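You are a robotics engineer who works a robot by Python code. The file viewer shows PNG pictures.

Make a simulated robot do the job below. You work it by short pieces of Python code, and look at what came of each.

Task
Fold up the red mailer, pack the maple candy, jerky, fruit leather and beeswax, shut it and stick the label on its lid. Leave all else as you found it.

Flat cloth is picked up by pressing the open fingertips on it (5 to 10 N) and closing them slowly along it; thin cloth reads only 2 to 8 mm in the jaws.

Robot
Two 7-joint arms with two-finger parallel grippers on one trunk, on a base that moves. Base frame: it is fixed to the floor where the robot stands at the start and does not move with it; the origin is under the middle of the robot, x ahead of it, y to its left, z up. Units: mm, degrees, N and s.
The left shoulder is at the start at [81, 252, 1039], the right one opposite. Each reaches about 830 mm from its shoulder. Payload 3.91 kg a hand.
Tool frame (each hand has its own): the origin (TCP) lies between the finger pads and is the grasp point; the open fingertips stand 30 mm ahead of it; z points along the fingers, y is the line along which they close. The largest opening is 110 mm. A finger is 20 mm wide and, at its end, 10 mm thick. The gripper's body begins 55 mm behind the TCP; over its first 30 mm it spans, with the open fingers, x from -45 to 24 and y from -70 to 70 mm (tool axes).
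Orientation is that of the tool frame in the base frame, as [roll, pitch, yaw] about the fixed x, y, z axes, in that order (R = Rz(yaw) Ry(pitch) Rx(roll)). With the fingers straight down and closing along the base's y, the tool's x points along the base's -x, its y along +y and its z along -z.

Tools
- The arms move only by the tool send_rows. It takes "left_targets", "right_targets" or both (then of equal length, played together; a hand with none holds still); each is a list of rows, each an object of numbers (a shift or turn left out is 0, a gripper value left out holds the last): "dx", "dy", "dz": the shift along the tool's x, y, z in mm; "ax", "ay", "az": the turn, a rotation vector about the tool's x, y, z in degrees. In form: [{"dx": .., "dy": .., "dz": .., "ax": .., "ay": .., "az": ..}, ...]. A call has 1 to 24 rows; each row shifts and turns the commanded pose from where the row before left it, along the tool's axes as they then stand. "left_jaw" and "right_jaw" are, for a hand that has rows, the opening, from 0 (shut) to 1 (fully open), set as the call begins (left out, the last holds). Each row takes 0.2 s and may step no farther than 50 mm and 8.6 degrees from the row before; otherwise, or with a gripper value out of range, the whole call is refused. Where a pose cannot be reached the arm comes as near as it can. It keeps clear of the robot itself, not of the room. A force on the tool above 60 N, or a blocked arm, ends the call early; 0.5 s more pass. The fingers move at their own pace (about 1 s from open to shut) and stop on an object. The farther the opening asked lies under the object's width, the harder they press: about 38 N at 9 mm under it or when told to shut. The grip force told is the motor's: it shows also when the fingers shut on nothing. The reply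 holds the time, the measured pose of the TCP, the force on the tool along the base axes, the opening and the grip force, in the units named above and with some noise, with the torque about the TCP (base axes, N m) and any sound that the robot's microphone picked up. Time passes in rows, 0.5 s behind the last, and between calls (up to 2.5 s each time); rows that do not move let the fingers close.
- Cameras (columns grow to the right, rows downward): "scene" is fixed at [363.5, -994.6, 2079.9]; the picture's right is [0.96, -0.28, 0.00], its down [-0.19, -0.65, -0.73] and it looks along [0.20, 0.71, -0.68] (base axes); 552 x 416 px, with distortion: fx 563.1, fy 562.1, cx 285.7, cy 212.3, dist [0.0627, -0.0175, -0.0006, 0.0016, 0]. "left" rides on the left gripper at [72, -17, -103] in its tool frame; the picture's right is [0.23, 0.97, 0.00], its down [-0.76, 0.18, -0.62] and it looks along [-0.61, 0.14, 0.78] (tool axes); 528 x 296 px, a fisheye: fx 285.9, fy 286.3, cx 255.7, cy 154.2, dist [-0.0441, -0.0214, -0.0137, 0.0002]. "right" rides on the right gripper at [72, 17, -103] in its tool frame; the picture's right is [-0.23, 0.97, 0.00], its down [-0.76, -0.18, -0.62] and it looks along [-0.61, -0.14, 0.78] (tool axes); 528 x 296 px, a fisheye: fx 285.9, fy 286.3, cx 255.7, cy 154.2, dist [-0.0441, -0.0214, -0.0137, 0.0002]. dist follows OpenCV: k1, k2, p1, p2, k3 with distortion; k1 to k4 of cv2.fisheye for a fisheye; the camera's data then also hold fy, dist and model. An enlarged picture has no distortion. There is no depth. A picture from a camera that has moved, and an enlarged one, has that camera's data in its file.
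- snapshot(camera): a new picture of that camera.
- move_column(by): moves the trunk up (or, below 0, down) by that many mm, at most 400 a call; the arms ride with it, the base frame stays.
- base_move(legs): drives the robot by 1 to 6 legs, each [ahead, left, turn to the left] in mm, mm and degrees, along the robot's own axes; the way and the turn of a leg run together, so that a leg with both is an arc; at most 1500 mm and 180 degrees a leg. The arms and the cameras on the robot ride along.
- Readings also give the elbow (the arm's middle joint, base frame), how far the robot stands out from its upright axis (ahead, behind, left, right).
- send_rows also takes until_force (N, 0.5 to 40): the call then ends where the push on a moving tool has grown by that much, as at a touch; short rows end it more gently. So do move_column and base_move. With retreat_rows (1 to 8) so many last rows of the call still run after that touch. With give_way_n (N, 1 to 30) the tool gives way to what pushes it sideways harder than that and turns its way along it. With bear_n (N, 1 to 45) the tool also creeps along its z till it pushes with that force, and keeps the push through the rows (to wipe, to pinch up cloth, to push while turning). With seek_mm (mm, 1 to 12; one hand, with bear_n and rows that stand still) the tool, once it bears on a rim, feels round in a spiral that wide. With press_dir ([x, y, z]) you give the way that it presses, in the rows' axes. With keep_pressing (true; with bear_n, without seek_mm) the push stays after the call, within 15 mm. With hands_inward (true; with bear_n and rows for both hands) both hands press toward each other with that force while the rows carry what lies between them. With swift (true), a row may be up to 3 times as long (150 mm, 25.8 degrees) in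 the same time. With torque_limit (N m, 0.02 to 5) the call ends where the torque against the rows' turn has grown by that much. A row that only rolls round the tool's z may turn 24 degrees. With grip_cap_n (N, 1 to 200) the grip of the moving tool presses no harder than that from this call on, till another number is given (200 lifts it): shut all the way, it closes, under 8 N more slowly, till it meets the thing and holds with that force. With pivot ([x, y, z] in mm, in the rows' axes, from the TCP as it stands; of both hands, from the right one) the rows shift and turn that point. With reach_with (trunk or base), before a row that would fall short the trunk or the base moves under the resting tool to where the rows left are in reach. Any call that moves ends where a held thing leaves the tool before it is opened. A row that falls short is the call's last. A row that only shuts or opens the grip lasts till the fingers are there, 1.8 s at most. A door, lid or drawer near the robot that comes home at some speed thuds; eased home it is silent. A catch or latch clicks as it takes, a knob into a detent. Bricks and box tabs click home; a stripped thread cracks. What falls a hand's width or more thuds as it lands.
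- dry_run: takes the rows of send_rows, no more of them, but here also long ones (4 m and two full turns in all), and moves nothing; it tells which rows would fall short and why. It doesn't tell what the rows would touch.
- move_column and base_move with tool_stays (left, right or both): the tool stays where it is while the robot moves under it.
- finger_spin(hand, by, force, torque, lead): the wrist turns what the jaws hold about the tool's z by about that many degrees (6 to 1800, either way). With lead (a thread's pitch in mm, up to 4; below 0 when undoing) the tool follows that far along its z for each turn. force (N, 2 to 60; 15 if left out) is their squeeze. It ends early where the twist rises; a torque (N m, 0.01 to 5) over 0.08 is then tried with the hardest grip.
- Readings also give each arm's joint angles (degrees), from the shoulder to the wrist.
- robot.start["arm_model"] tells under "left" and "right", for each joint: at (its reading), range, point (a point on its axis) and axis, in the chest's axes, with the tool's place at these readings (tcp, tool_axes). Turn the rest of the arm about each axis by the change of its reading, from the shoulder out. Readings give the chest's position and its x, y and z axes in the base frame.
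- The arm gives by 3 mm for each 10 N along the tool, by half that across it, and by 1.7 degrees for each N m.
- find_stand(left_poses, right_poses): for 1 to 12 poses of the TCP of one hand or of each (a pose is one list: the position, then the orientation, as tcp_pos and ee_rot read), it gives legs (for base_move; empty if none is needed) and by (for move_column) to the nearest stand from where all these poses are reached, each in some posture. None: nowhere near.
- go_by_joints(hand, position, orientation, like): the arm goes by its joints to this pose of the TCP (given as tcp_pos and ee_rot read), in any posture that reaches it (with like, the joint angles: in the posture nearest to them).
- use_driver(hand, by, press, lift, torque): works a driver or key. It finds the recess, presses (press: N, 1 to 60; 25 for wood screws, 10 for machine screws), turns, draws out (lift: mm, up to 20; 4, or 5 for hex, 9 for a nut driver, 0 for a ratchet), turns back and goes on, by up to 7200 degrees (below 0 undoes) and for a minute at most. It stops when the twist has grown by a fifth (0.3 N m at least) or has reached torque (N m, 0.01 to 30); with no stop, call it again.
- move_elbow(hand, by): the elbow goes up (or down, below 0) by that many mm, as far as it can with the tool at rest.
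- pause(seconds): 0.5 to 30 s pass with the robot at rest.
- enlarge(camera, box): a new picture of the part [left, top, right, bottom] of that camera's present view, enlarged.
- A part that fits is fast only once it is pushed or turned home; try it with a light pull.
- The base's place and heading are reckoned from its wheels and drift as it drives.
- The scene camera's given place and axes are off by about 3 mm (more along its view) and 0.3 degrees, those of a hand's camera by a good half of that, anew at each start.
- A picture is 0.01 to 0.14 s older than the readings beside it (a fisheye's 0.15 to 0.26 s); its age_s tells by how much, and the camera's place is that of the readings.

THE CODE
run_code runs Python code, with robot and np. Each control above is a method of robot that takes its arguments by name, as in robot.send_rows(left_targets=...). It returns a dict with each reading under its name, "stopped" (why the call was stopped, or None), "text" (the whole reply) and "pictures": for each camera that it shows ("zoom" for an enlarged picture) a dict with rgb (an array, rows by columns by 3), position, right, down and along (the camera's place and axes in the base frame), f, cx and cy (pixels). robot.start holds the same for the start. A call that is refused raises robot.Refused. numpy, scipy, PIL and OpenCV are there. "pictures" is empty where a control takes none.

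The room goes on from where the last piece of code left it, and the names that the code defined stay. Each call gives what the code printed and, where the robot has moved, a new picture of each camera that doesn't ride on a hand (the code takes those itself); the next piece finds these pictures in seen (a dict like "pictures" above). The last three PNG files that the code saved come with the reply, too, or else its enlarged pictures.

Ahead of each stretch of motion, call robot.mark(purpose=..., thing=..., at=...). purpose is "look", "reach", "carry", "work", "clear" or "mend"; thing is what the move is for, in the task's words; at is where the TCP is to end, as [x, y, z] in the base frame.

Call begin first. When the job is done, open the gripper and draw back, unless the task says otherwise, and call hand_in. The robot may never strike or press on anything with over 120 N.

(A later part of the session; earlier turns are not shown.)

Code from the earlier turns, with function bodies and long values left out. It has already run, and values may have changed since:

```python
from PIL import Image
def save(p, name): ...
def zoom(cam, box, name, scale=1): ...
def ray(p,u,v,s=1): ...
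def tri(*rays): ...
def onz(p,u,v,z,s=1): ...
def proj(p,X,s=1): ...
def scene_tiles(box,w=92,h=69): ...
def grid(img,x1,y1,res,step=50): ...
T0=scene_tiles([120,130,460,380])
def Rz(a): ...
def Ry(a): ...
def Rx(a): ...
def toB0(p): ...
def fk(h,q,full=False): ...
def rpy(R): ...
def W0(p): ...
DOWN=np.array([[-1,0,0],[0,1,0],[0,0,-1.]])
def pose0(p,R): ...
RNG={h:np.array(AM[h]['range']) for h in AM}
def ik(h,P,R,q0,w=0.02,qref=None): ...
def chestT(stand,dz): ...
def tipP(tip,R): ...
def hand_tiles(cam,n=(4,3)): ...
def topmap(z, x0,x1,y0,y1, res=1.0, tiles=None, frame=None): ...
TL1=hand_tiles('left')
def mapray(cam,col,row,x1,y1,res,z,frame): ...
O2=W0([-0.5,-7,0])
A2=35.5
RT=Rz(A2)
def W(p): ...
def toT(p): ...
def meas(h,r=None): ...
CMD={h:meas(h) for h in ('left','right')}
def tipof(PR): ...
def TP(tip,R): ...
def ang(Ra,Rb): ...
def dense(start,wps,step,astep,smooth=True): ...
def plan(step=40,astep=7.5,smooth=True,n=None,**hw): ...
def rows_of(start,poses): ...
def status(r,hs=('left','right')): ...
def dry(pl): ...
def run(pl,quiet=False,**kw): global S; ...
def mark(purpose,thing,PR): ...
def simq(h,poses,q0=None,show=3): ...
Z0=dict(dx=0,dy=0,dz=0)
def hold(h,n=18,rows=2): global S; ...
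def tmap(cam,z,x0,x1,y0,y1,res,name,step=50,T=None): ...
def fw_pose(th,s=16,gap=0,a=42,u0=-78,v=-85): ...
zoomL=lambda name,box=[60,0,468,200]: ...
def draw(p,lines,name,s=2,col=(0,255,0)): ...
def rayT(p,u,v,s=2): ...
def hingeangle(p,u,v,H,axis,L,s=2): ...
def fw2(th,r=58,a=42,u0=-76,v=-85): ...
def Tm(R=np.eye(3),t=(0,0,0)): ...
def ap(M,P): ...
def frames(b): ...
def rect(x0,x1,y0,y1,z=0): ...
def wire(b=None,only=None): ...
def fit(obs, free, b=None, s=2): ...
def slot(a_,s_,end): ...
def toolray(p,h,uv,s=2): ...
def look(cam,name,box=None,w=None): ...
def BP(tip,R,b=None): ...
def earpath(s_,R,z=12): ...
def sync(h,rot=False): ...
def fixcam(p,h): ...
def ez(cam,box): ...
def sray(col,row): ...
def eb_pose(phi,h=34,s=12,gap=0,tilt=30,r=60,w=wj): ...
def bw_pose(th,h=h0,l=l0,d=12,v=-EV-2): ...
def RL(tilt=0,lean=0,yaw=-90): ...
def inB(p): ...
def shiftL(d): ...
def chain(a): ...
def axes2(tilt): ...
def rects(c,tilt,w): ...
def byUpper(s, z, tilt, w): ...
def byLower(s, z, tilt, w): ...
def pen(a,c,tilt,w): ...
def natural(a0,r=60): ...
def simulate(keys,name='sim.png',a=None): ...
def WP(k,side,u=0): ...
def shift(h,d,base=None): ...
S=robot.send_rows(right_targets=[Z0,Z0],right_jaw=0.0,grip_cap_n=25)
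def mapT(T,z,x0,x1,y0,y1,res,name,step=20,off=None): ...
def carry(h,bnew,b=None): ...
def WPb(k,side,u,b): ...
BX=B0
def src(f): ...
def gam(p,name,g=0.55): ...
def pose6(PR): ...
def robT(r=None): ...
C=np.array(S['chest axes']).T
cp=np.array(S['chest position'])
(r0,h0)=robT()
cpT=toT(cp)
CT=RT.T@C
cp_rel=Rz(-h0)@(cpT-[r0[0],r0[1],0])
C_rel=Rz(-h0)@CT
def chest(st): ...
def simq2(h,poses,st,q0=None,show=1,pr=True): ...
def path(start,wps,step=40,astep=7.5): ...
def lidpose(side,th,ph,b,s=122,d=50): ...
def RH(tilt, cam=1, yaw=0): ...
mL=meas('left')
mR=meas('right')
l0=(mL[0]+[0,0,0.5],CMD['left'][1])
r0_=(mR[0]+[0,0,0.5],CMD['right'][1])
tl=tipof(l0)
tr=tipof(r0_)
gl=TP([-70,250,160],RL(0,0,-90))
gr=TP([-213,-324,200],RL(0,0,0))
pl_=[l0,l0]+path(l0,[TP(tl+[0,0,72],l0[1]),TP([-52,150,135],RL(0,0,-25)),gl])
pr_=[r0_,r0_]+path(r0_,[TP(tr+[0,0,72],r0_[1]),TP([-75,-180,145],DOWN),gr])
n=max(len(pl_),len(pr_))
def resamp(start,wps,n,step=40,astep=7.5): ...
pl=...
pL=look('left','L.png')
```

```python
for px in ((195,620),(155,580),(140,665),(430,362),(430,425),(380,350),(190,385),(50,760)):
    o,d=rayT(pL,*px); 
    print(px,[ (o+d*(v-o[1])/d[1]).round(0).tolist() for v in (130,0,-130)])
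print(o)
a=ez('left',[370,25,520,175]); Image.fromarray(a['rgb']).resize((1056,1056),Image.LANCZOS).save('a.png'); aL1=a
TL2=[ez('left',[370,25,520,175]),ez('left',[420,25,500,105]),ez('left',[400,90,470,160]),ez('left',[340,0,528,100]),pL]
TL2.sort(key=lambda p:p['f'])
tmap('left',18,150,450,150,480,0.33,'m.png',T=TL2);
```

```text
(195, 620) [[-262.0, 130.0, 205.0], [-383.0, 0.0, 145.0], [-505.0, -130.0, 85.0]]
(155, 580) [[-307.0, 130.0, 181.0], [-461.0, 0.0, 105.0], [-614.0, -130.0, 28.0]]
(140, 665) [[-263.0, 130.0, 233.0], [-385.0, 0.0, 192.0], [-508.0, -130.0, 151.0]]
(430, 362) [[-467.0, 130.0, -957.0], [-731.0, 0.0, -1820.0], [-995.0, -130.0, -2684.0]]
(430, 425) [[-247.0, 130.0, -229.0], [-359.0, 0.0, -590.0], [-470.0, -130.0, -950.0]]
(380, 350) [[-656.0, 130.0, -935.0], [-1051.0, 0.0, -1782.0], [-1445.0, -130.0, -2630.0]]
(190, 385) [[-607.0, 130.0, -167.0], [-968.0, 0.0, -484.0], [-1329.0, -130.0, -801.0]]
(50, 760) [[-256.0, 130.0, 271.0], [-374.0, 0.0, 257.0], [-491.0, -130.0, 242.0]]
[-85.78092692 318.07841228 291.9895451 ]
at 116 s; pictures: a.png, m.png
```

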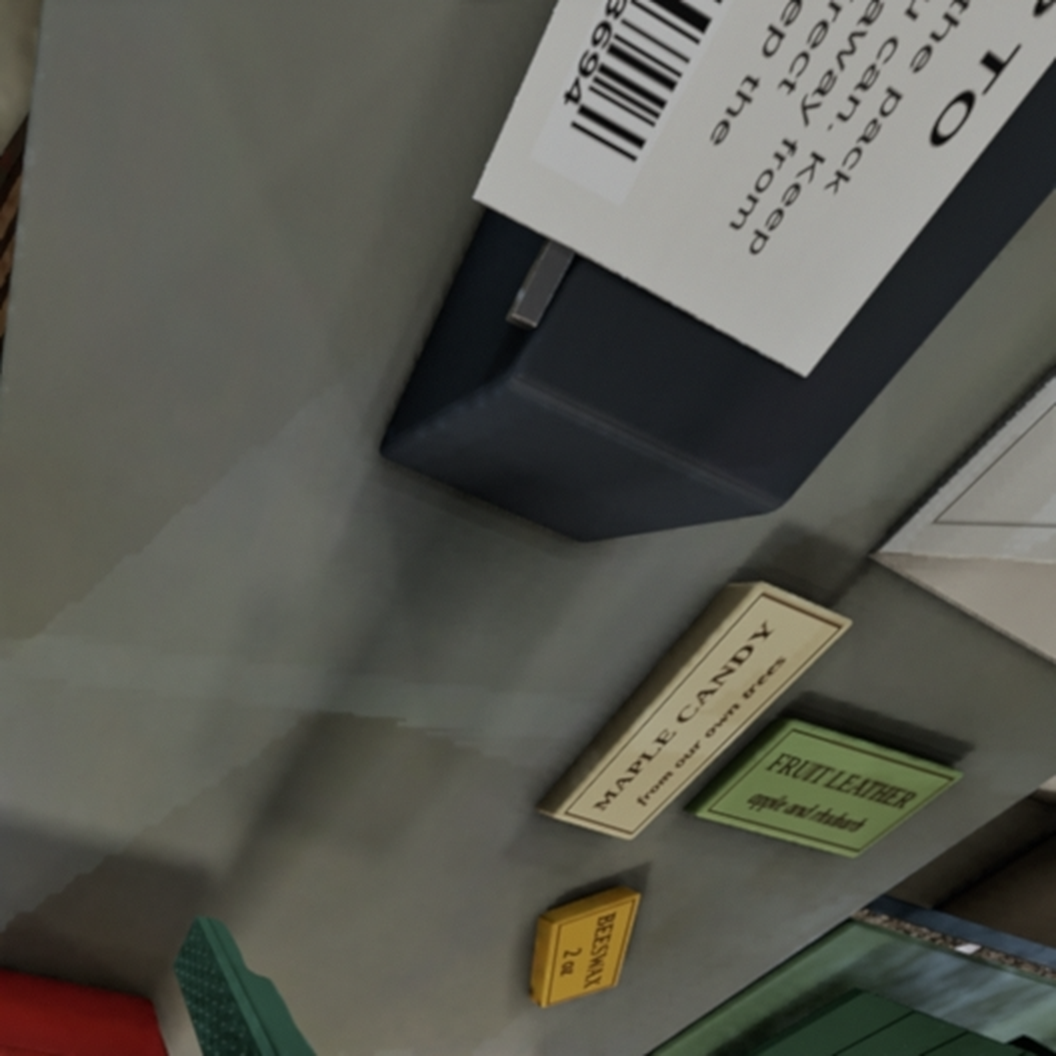

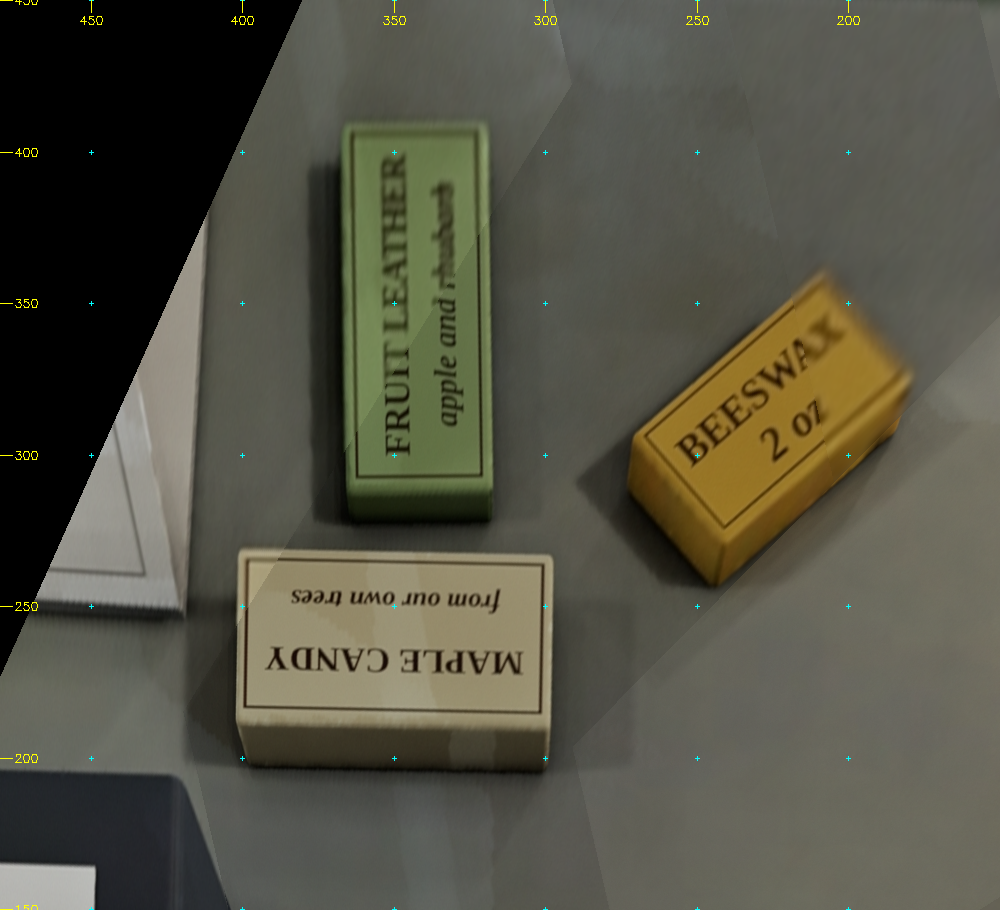

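```python
pS_before=ez('scene',[215,190,395,345])
mark('reach','maple candy',TP([166,217,160],DOWN))
S=robot.base_move(legs=[[190,72,-11]])
for h in ('left','right'): sync(h,True)
status(S); print(robT())
pL=look('left','L.png'); pS=look('scene','S.png',box=[215,170,395,345],w=wire())
```

```text
left: tip [139.6 215.2 162.5] z-dir [-0.  0. -1.] dev [0. 0. 0.] 0.0deg F [-0.5 -0.2  0.1] M [ 0.   -0.03 -0.02] w 82.0 g 0.1 q [93, 52, -80, 110, 82, -92, -32]
 right: tip [ -96.7 -324.7  201.1] z-dir [-0. -0. -1.] dev [0. 0. 0.] 0.0deg F [ 0.1 -1.2 -0.5] M [0.01 0.   0.03] w 44.2 g 0.0 q [135, 75, -121, 137, 92, -83, 59]
 t 122.0 stopped: stopped in leg 1: the robot was blocked (the scanner: something stands in the base's way); the commanded pose is now the measured one ['stops so far: 1', "stopped in leg 1: the robot was blocked (the scanner: something stands in the base's way); the commanded pose is now the measured one"]
(array([-350.,   49.]), -10.7)
at 122 s; pictures: scene, L.png, S.png
```

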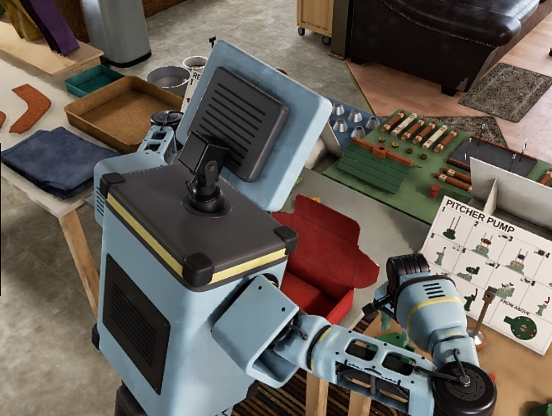

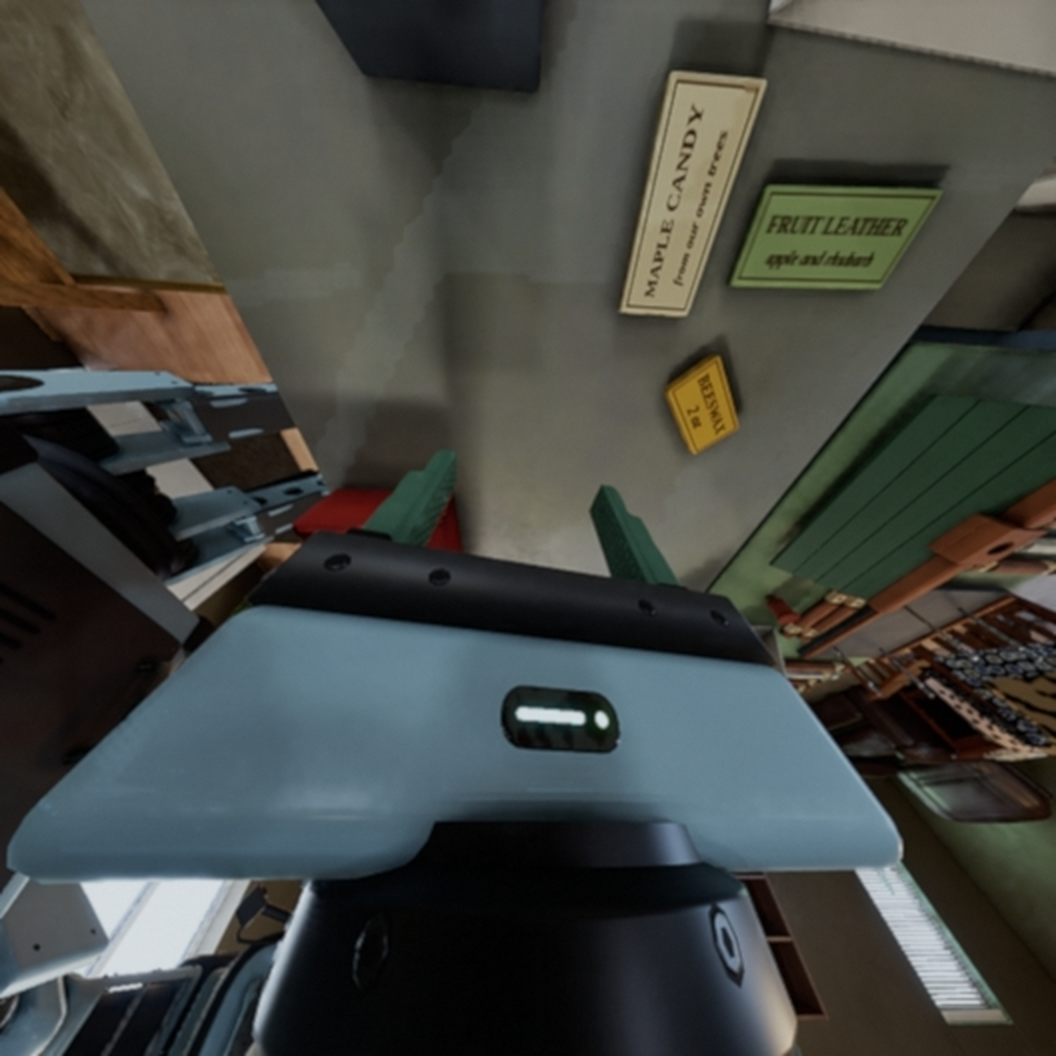

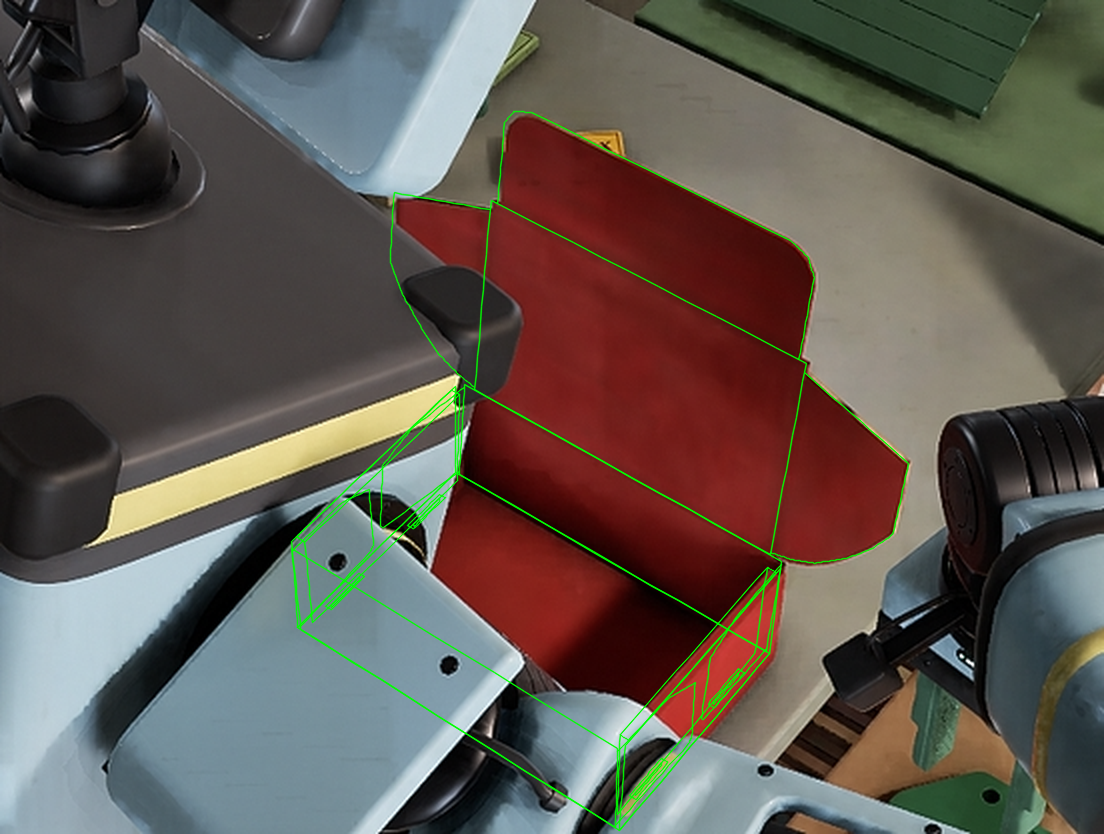

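```python
TL3=[ez('left',[300,0,400,100]),ez('left',[370,0,470,100]),ez('left',[320,70,400,150]),ez('left',[150,0,300,60]),pL]
TL3.sort(key=lambda p:p['f'])
tmap('left',12,150,450,150,480,0.33,'m.png',T=TL3);
print(rayT(pL,500,500)[0])
st=(*robT()[0],robT()[1]); print(st)
cp=np.array(S['chest position']); C=np.array(S['chest axes']).T
cp_rel=Rz(-st[2])@(toT(cp)-[st[0],st[1],0]); C_rel=Rz(-st[2])@RT.T@C
s0=CMD['left']
for nm,p in (('maple',TP([244,350,3],RL(0,0,-90))),('fruit',TP([355,343,3],RL(0,12,0))),('wax',TP([324,224,3],Rz(-50)@RL(0,15,0))),('jerky',TP([152,712,3],Rz(-79)@RL(0,-15,0))),
             ('box-90',BP([-5,0,6],RL(0,0,-90))),('box-90 hi',BP([-5,0,105],RL(0,0,-90))),('side',BP([-10,240,105],RL(0,0,-90)))):
    print(nm,end=' '); pp=path(s0,[p]); qq,w=simq2('left',pp,st,None,pr=False); simq2('left',[p],st,qq)
```

```text
[137.41424489 285.94146224 291.48954937]
(np.float64(-350.0), np.float64(49.0), -10.7)
maple 0 left [244. 350.   3.] [ 83.  51. -87.  72.  80. -71. -57.] e0.0 m44 elbow [-13. 484. 328.] reach 553.0
fruit 0 left [355. 343.   3.] [ 83.  36. -82.  44.  76. -62.  21.] e0.0 m42 elbow [ 23. 410. 312.] reach 615.0
wax 0 left [324. 224.   3.] [ 81.  34. -79.  56.  80. -61. -20.] e0.0 m54 elbow [ 22. 401. 301.] reach 594.0
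jerky 0 left [152. 712.   3.] [ 81.  72. -97.  52.  87. -61. -83.] e0.0 m50 elbow [-96. 569. 359.] reach 602.0
box-90 0 left [-39. -14.   6.] [ 81.  14. -99. 107.  61. -84.  19.] e0.0 m31 elbow [ 30. 284. 272.] reach 428.0
box-90 hi 0 left [-39. -14. 105.] [ 96.  13. -98. 115.  77. -85.  25.] e0.0 m29 elbow [ 59. 277. 358.] reach 393.0
side 0 left [-48. 226. 105.] [  94.   61. -101.  144.   70.  -83.    6.] e5.1 m0 elbow [-40. 529. 374.] reach 256.0
at 122 s; pictures: m.png
```

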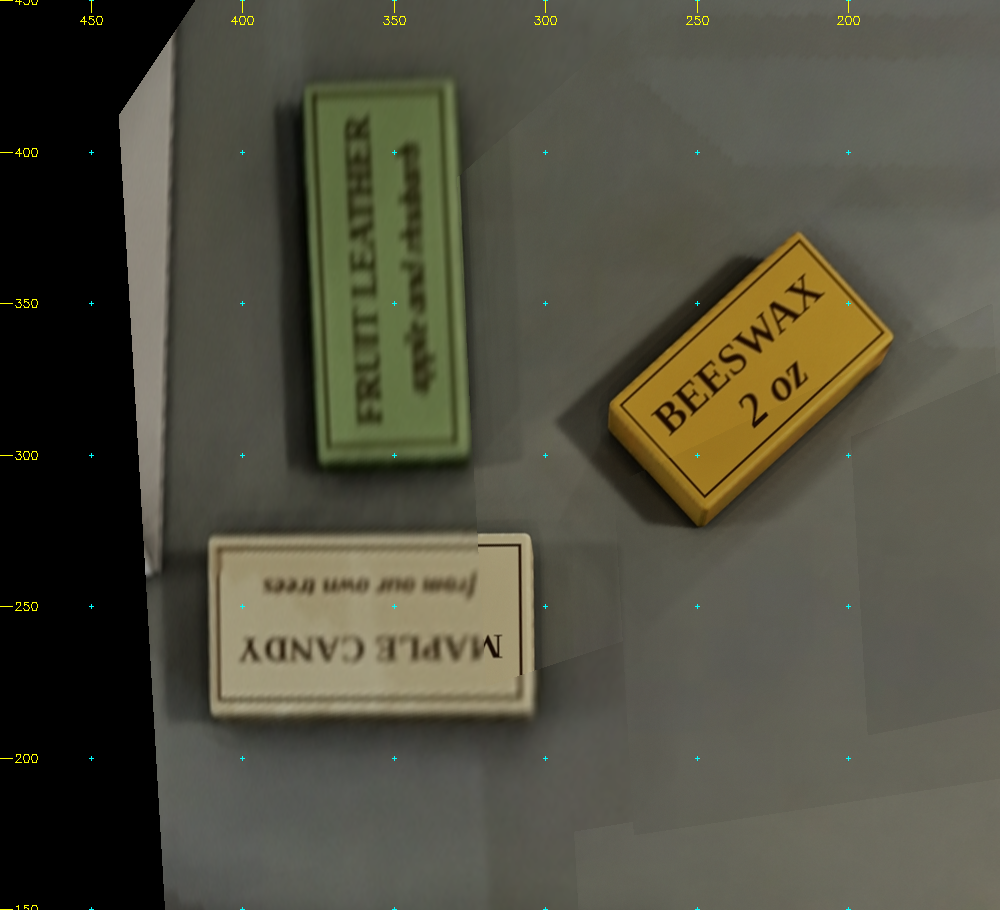

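```python
FR0=(O2.copy(),RT.copy())
def retag(p,old):
    Q=RT@old[1].T; q=dict(p); q['position']=Q@(np.array(p['position'])-old[0])+O2
    for k in ('right','down','along'): q[k]=Q@np.array(p[k])
    return q
_ez0=ez
def ez(cam,box):
    p=_ez0(cam,box)
    return retag(p,FR0) if cam=='scene' else p
def rereg(c_true,c_obs,dyaw):
    # a table point c_true is seen at c_obs, and the table seems turned by dyaw
    global O2,A2,RT
    old=(O2.copy(),RT.copy()); Wc={h:(W(CMD[h][0]),RT@CMD[h][1]) for h in CMD}
    w=W([*c_obs,0]); A2=A2+dyaw; RT=Rz(A2); O2=w-RT@np.array([*c_true,0.])
    for h in Wc: CMD[h]=(toT(Wc[h][0]),RT.T@Wc[h][1])
    return old
def setstand():
    global st,cp_rel,C_rel
    st=(*robT()[0],robT()[1]); cp_rel=Rz(-st[2])@(toT(S['chest position'])-[st[0],st[1],0]); C_rel=Rz(-st[2])@RT.T@np.array(S['chest axes']).T
old=rereg((244,350.4),(243.3,356.9),1.55)
TL2=[retag(p,old) for p in TL2]; TL1=[retag(p,old) for p in TL1]; T0=[retag(p,old) for p in T0]
setstand(); print(st,tipof(CMD['left']))
g=TP([244,351,55],RL(0,0,-91.2)); mark('reach','maple candy',TP([244,351,3],g[1]))
pl=plan(left=[TP([205,300,120],RL(0,0,-95)),g]); run(pl)
pL=look('left','L.png')
T=tmap('left',15,170,330,270,430,0.2,'m.png',step=20)
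```

```text
(np.float64(-357.4), np.float64(58.7), -12.2) [136.46417167 211.57598428 162.50022846]
 left: tip [245.6 350.2  52.9] z-dir [-0. -0. -1.] dev [ 1.6 -0.8 -2.1] 0.1deg F [ 0.  -0.1  0.1] M [-0.01  0.04 -0.01] w 82.0 g 0.0 q [84, 54, -82, 76, 80, -78, -56]
 right: tip [-114.5 -322.   201.2] z-dir [ 0. -0. -1.] dev [-0.3 -0.2  0.1] 0.1deg F [-0.9 -0.1  0.7] M [ 0.    0.   -0.03] w 44.2 g 0.1 q [135, 75, -121, 137, 92, -83, 59]
 t 123.8 stopped: None ["left joints allow a turn about the tool's z of: [110.0, -230.0]", 'stops so far: 1']
at 124 s; pictures: scene, L.png, m.png
```

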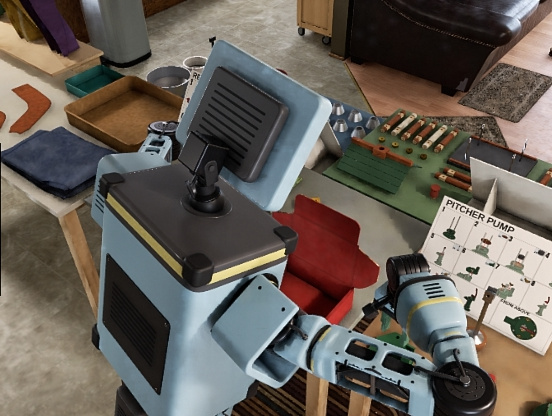

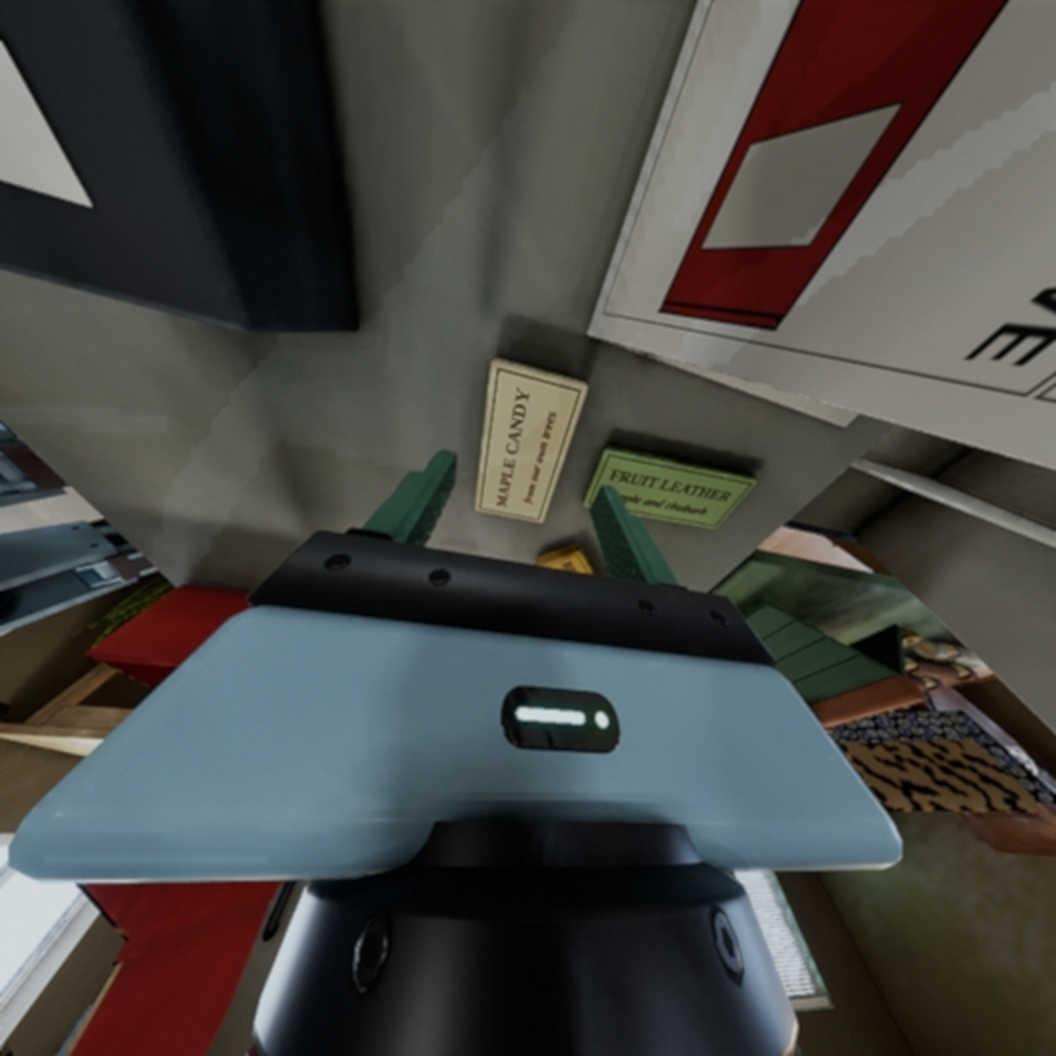

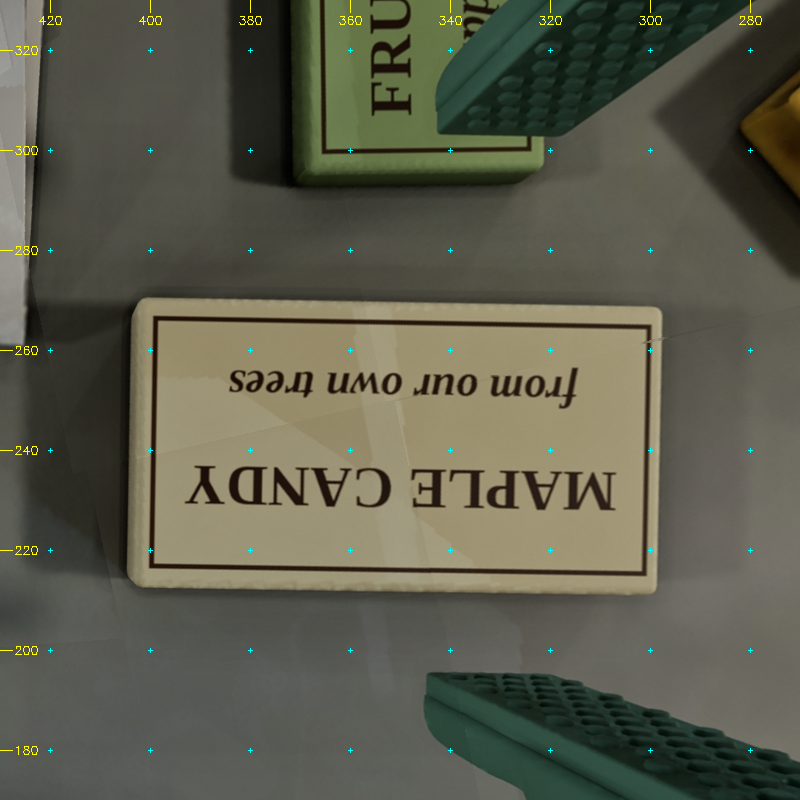

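```python
Rm=RL(0,0,-91)
g=TP([239.6,351,5],Rm)
run(plan(left=[g],step=25),quiet=True)
S=robot.send_rows(left_targets=[Z0],left_jaw=0.0); status(S,('left',))
Rb=RL(0,0,-90)
def toBox(zr=98): return [TP([110,280,65],Rb),TP([10,245,76],Rb),TP([-28,205,86],Rb),TP([-38,150,zr],Rb),BP([-10,50,zr],Rb),BP([-10,0,zr-18],Rb)]
pl=plan(left=[TP([236,349,35],Rm)]+toBox()); dry(pl); simq2('left',pl['left'],st,show=2);
```

```text
left: tip [242.6 350.5   5.2] z-dir [-0. -0. -1.] dev [ 3.1 -0.4  0.2] 0.2deg F [ 0.1 -0.2 -0.1] M [-0.04  0.04  0.  ] w 57.6 g 18.4 q [80, 51, -82, 72, 78, -73, -57]
 t 126.6 stopped: None ["left joints allow a turn about the tool's z of: [110.0, -230.0]", 'stops so far: 1']
dry 15 every row is in reach
0 left [232. 346.  40.] [ 82.  55. -81.  80.  78. -77. -53.] e0.0 m38 elbow [-22. 505. 337.] reach 529.0
2 left [168. 310.  58.] [ 82.  60. -82.  99.  76. -79. -39.] e0.0 m36 elbow [-40. 527. 344.] reach 461.0
4 left [101. 276.  66.] [ 80.  63. -83. 115.  72. -81. -25.] e0.0 m29 elbow [-52. 538. 345.] reach 395.0
6 left [ 29. 254.  73.] [ 78.  64. -84. 130.  68. -83. -12.] e0.0 m14 elbow [-61. 546. 342.] reach 328.0
8 left [-27. 207.  86.] [ 81.  57. -89. 139.  66. -87.   4.] e0.0 m5 elbow [-32. 515. 332.] reach 284.0
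10 left [-40. 134.  98.] [ 91.  41. -96. 135.  70. -87.  17.] e0.0 m9 elbow [ 24. 435. 343.] reach 301.0
12 left [-45.  58.  98.] [ 94.  26. -98. 126.  73. -86.  24.] e0.0 m18 elbow [ 52. 350. 349.] reach 344.0
14 left [-44. -14.  80.] [ 93.  13. -99. 113.  73. -85.  25.] e0.0 m30 elbow [ 53. 277. 338.] reach 403.0
at 127 s; pictures: scene
```

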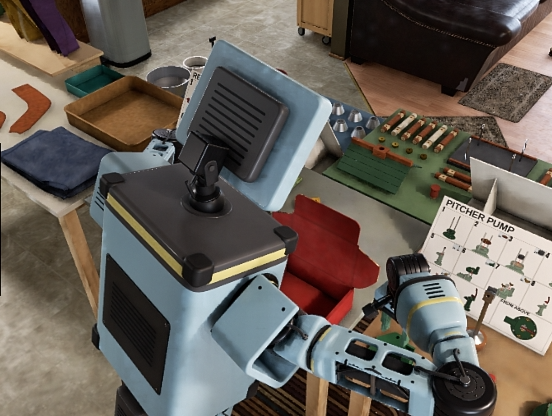

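```python
def toBox(zr=102): return [TP([110,282,68],Rb),TP([10,247,80],Rb),TP([-28,207,90],Rb),TP([-39,150,zr],Rb),BP([-11,55,zr-2],Rb),BP([-10,3,zr-32],Rb)]
g=BP([-10,0,18],Rb); mark('carry','maple candy',BP([-10,0,8],Rb))
pl=plan(left=[TP([236,349,35],Rm)]+toBox()+[g]); run(pl)
print('elbow',toT(S['left_elbow']).round(0))
pL=look('left','L.png',w=wire()); pS=look('scene','S.png',box=[215,170,395,345],w=wire())
```

```text
left: tip [-40.9 -11.6  16.2] z-dir [ 0.   -0.01 -1.  ] dev [ 3.1  2.2 -1.8] 0.5deg F [-0.1 -0.3 -0.2] M [-0.    0.01  0.04] w 57.6 g 18.4 q [76, 15, -92, 108, 59, -89, 17]
 right: tip [-114.2 -321.7  201.5] z-dir [ 0. -0. -1.] dev [0.1 0.1 0.4] 0.1deg F [ 0.4 -0.4 -0.1] M [ 0.03 -0.01  0.  ] w 44.2 g 0.0 q [135, 75, -121, 137, 92, -83, 59]
 t 130.3 stopped: None ["left joints allow a turn about the tool's z of: [200.0, -180.0]", 'stops so far: 1']
elbow [ 18. 289. 255.]
at 130 s; pictures: scene, L.png, S.png
```

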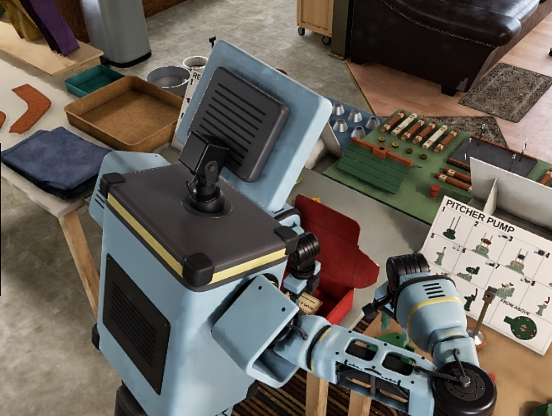

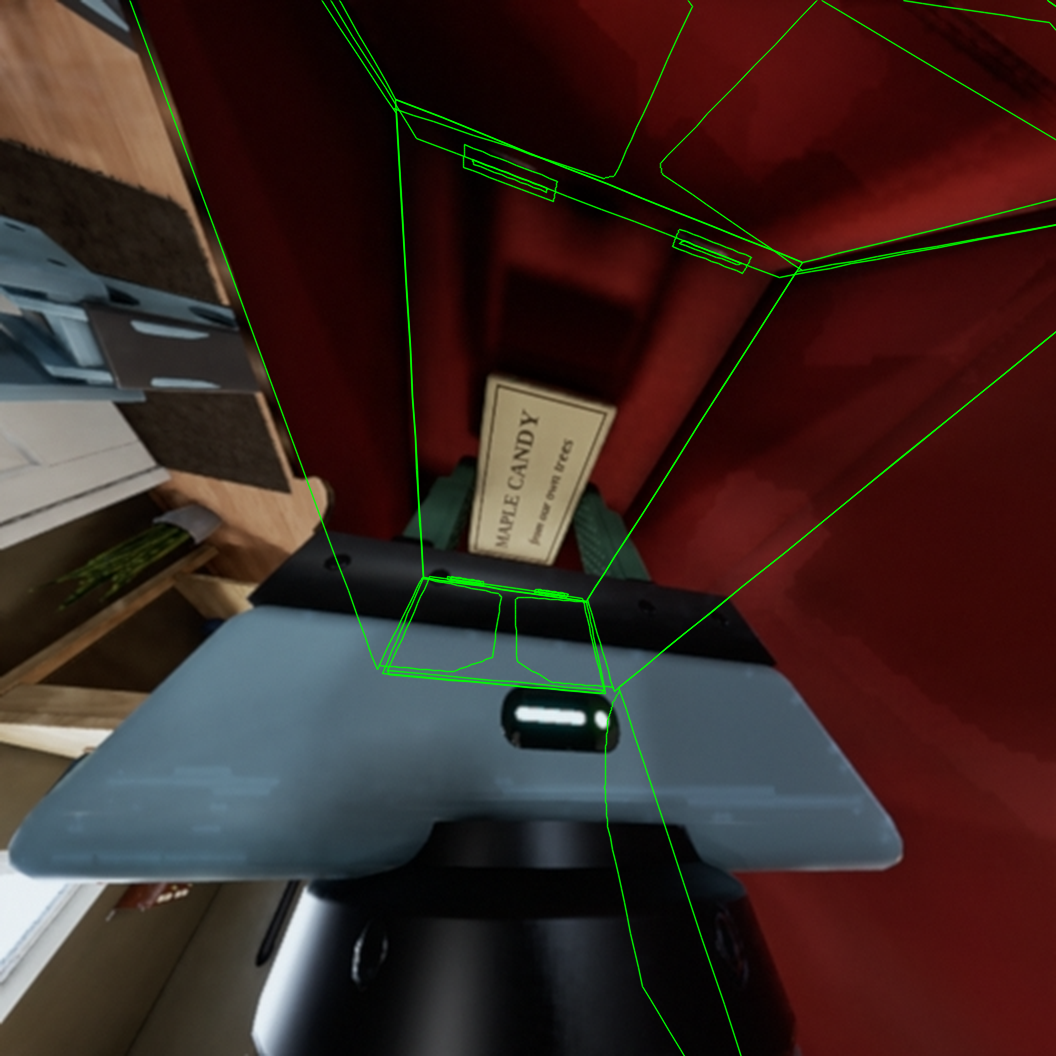

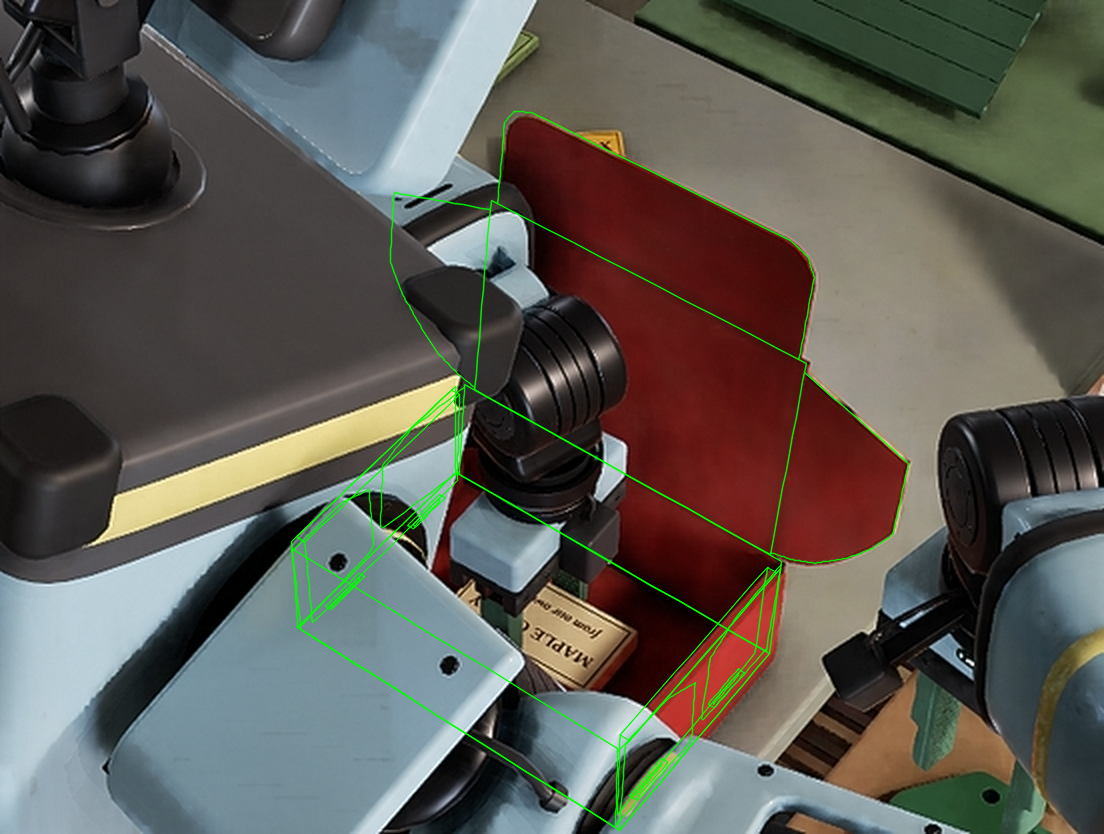

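```python
def setdown(dz,F=2.5,n=3):
    g=(CMD['left'][0]+[0,0,-dz],CMD['left'][1]); R0=CMD['left'][1]
    run(plan(n=n,left=[g]),until_force=F); CMD['left']=(CMD['left'][0],CMD['left'][1])
setdown(11)
print('elbow',toT(S['left_elbow']).round(0))
Tj=tmap('left',10,60,250,600,820,0.25,'m.png',step=20,T=TL1)
```

```text
left: tip [-41.9 -12.6   6.3] z-dir [ 0.   -0.01 -1.  ] dev [ 2.1  1.2 -0.7] 0.3deg F [ 0.5 -0.4  0.4] M [0.08 0.02 0.  ] w 57.6 g 18.1 q [76, 14, -93, 107, 58, -88, 17]
 right: tip [-114.3 -321.8  201. ] z-dir [-0. -0. -1.] dev [ 0.   0.  -0.1] 0.1deg F [-0.2  0.  -0.4] M [-0.05  0.    0.01] w 44.2 g 0.1 q [135, 75, -121, 137, 92, -83, 59]
 t 131.6 stopped: stopped in row 3 (left hand): the force on the tool changed by as much as was asked; the commanded pose now lies on the row's line, as far along as the tool got ["left joints allow a turn about the tool's z of: [200.0, -180.0]", 'stops so far: 1', "stopped in row 3 (left hand): the force on the tool changed by as much as was asked; the commanded pose now lies on the row's line, as far along as the tool got"]
elbow [ 19. 291. 251.]
at 132 s; pictures: scene, m.png
```

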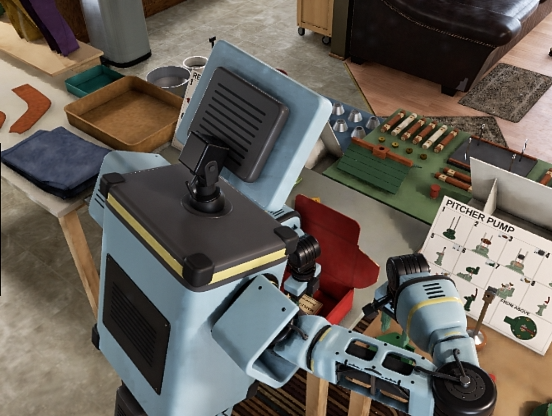

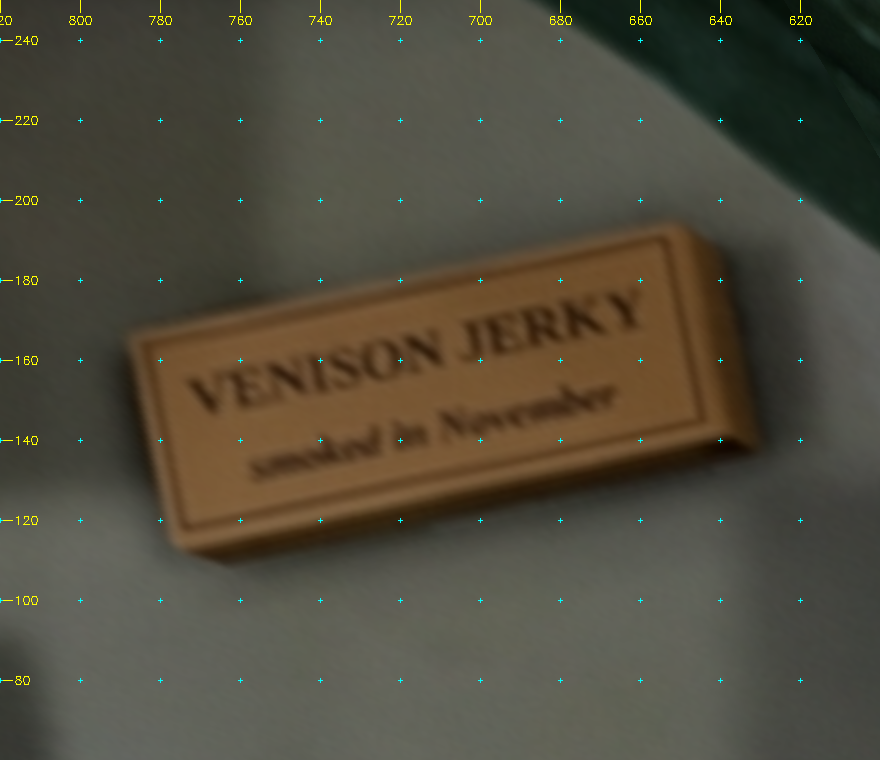

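```python
CMD['left']=BP([-10,0,6.3],Rb)
def setdown(dz,F=2.5,n=3):
    P0,R0=CMD['left']; g=(P0+[0,0,-dz],R0)
    r=run(plan(n=n,left=[g]),until_force=F,quiet=True)
    if r['stopped']: CMD['left']=(np.array([P0[0],P0[1],meas('left')[0][2]]),R0)
    else: status(r,('left',))
Rj=Rz(-79)@RL(0,-10,0); Rb10=Rz(-90)@RL(0,-10,0)
mark('clear','maple candy',BP([-10,3,70],Rb))
S=robot.send_rows(left_targets=[Z0],left_jaw=0.75)
g=TP([151,704,50],Rj); mark('reach','jerky',TP([153,712,4],Rj))
pl=plan(left=[BP([-10,2,65],Rb),BP([-11,55,98],Rb),TP([-38,155,103],Rb),TP([-24,218,106],Rz(-89)@RL(0,-3,0)),TP([30,280,112],Rz(-88)@RL(0,-5,0)),TP([105,420,122],Rz(-85)@RL(0,-7,0)),TP([143,620,105],Rj),g])
dry(pl); run(pl)
pL=look('left','L.png')
T=tmap('left',10,80,230,620,800,0.2,'m.png',step=20); print(rayT(pL,500,500)[0])
```

```text
dry 22 every row is in reach
 left: tip [150.1 702.1  52.3] z-dir [-0.03  0.17 -0.99] dev [-1.  -1.8  2.4] 0.2deg F [-0.4 -0.5  0. ] M [-0.03 -0.    0.  ] w 82.2 g 0.0 q [78, 79, -85, 60, 86, -69, -84]
 right: tip [-114.2 -321.7  201.4] z-dir [ 0. -0. -1.] dev [0.1 0.1 0.3] 0.1deg F [-0.2 -0.3  0.8] M [ 0.03  0.02 -0.02] w 44.2 g 0.0 q [135, 75, -121, 137, 92, -83, 59]
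 t 137.1 stopped: None ["left joints allow a turn about the tool's z of: [90.0, -250.0]", 'stops so far: 1']
[124.98971576 743.18974449 191.63023359]
at 137 s; pictures: scene, L.png, m.png
```

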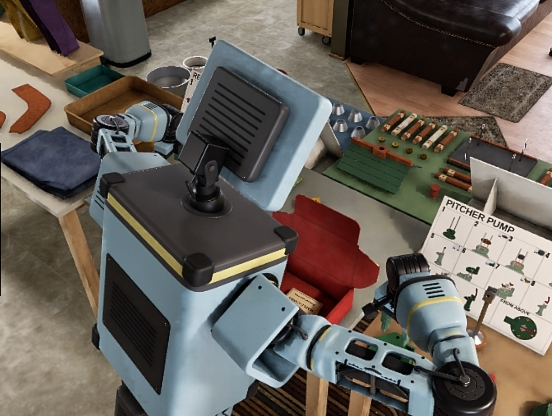

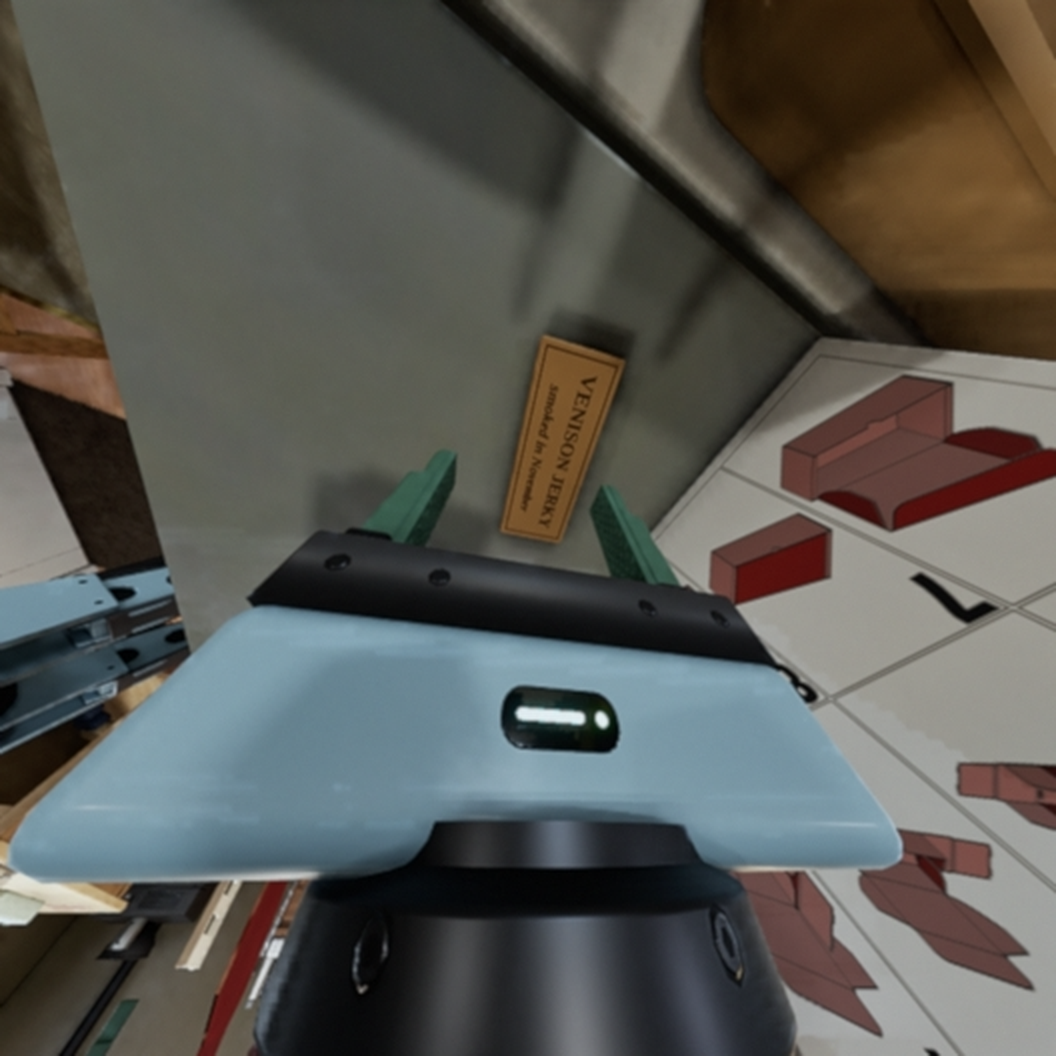

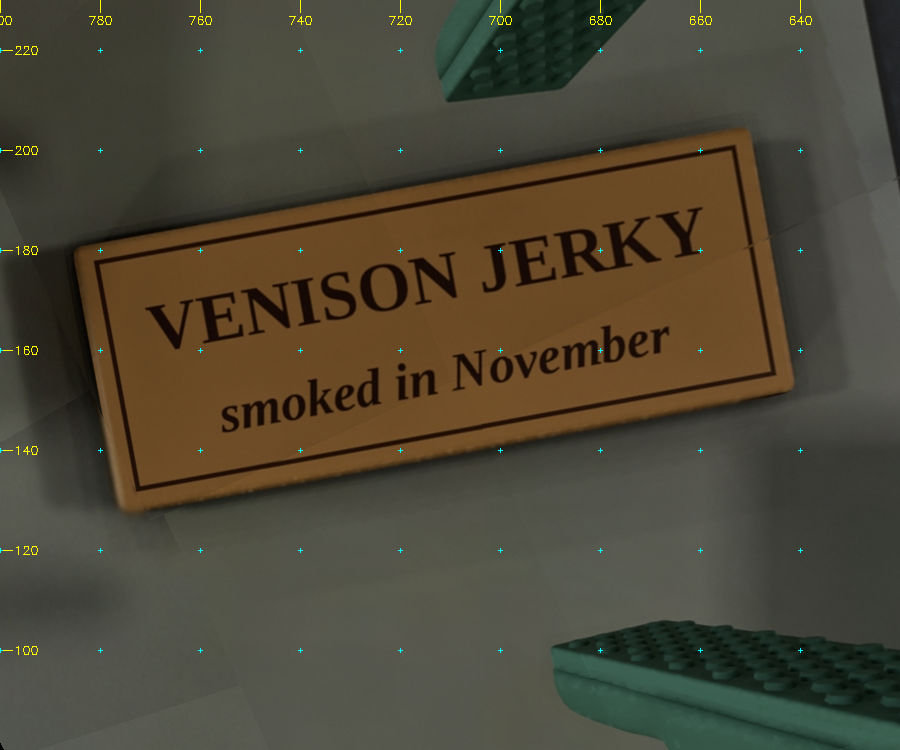

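```python
for px in ((650,530),(820,340)):
    o,d=rayT(pL,*px); print((o-d*o[2]/d[2]).round(0))
Rj=Rz(-80)@RL(0,-10,0)
g=TP([166.5,713.5,2.5],Rj); mark('reach','jerky',g)
run(plan(left=[TP([164.5,710.5,25],Rj),g],step=22))
```

```text
[279. 690.   0.]
[294. 850.   0.]
 left: tip [167.  710.6   4.5] z-dir [-0.03  0.17 -0.98] dev [ 0.6 -2.9  2. ] 0.3deg F [ 0.8 -0.9 -0.6] M [ 0.02 -0.    0.01] w 82.2 g 0.0 q [74, 70, -84, 44, 90, -64, -91]
 right: tip [-114.1 -321.8  201.2] z-dir [ 0. -0. -1.] dev [0.1 0.  0.1] 0.1deg F [0.5 0.6 0.6] M [-0.02 -0.01 -0.02] w 44.2 g 0.0 q [135, 75, -121, 137, 92, -83, 59]
 t 138.0 stopped: None ["left joints allow a turn about the tool's z of: [80.0, -260.0]", 'stops so far: 1']
at 138 s; pictures: scene
```

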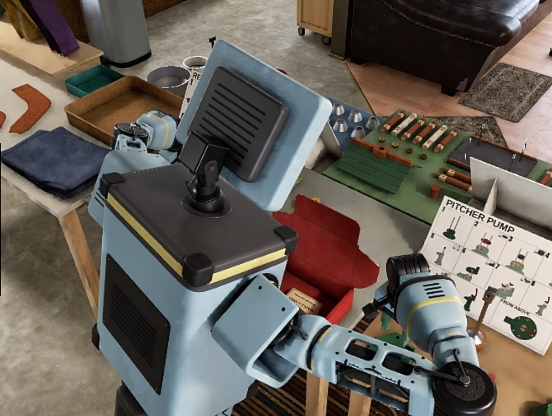

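```python
S=robot.send_rows(left_targets=[Z0],left_jaw=0.0); status(S,('left',))
assert 48<S['left_grip_width']<58
g=BP([-11,-3,33],Rb10); mark('carry','jerky',BP([-11,-3,22],Rb10))
pl=plan(left=[TP([160,704,45],Rj),TP([140,630,112],Rj),TP([108,430,122],Rz(-85)@RL(0,-10,0)),TP([50,295,114],Rb10),TP([0,258,108],Rb10),TP([-30,230,105],Rb10),TP([-41,170,105],Rb10),BP([-12,48,102],Rb10),BP([-11,0,72],Rb10),g])
dry(pl); run(pl)
print('elbow',toT(S['left_elbow']).round(0))
pL=look('left','L.png')
```

```text
left: tip [167.  712.    4.7] z-dir [-0.03  0.17 -0.98] dev [ 0.6 -1.5  2.2] 0.3deg F [-0.4 -1.  -0.3] M [-0.    0.01 -0.01] w 54.3 g 18.0 q [74, 70, -84, 44, 90, -64, -92]
 t 140.1 stopped: None ["left joints allow a turn about the tool's z of: [80.0, -260.0]", 'stops so far: 1']
dry 23 every row is in reach
 left: tip [-45.5 -15.3  38.2] z-dir [-0.    0.17 -0.99] dev [-0.6  1.5  5.3] 0.2deg F [ 0.1  0.3 -0.2] M [-0.03  0.01 -0.03] w 54.2 g 18.3 q [86, 7, -99, 102, 71, -93, 21]
 right: tip [-114.2 -321.6  201.5] z-dir [ 0. -0. -1.] dev [0.  0.2 0.4] 0.1deg F [-0.  -1.  -0.4] M [ 0.01  0.01 -0.01] w 44.2 g 0.0 q [135, 75, -121, 137, 92, -83, 59]
 t 145.2 stopped: None ["left joints allow a turn about the tool's z of: [190.0, -160.0]", 'stops so far: 1']
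elbow [ 35. 241. 302.]
at 145 s; pictures: scene, L.png
```

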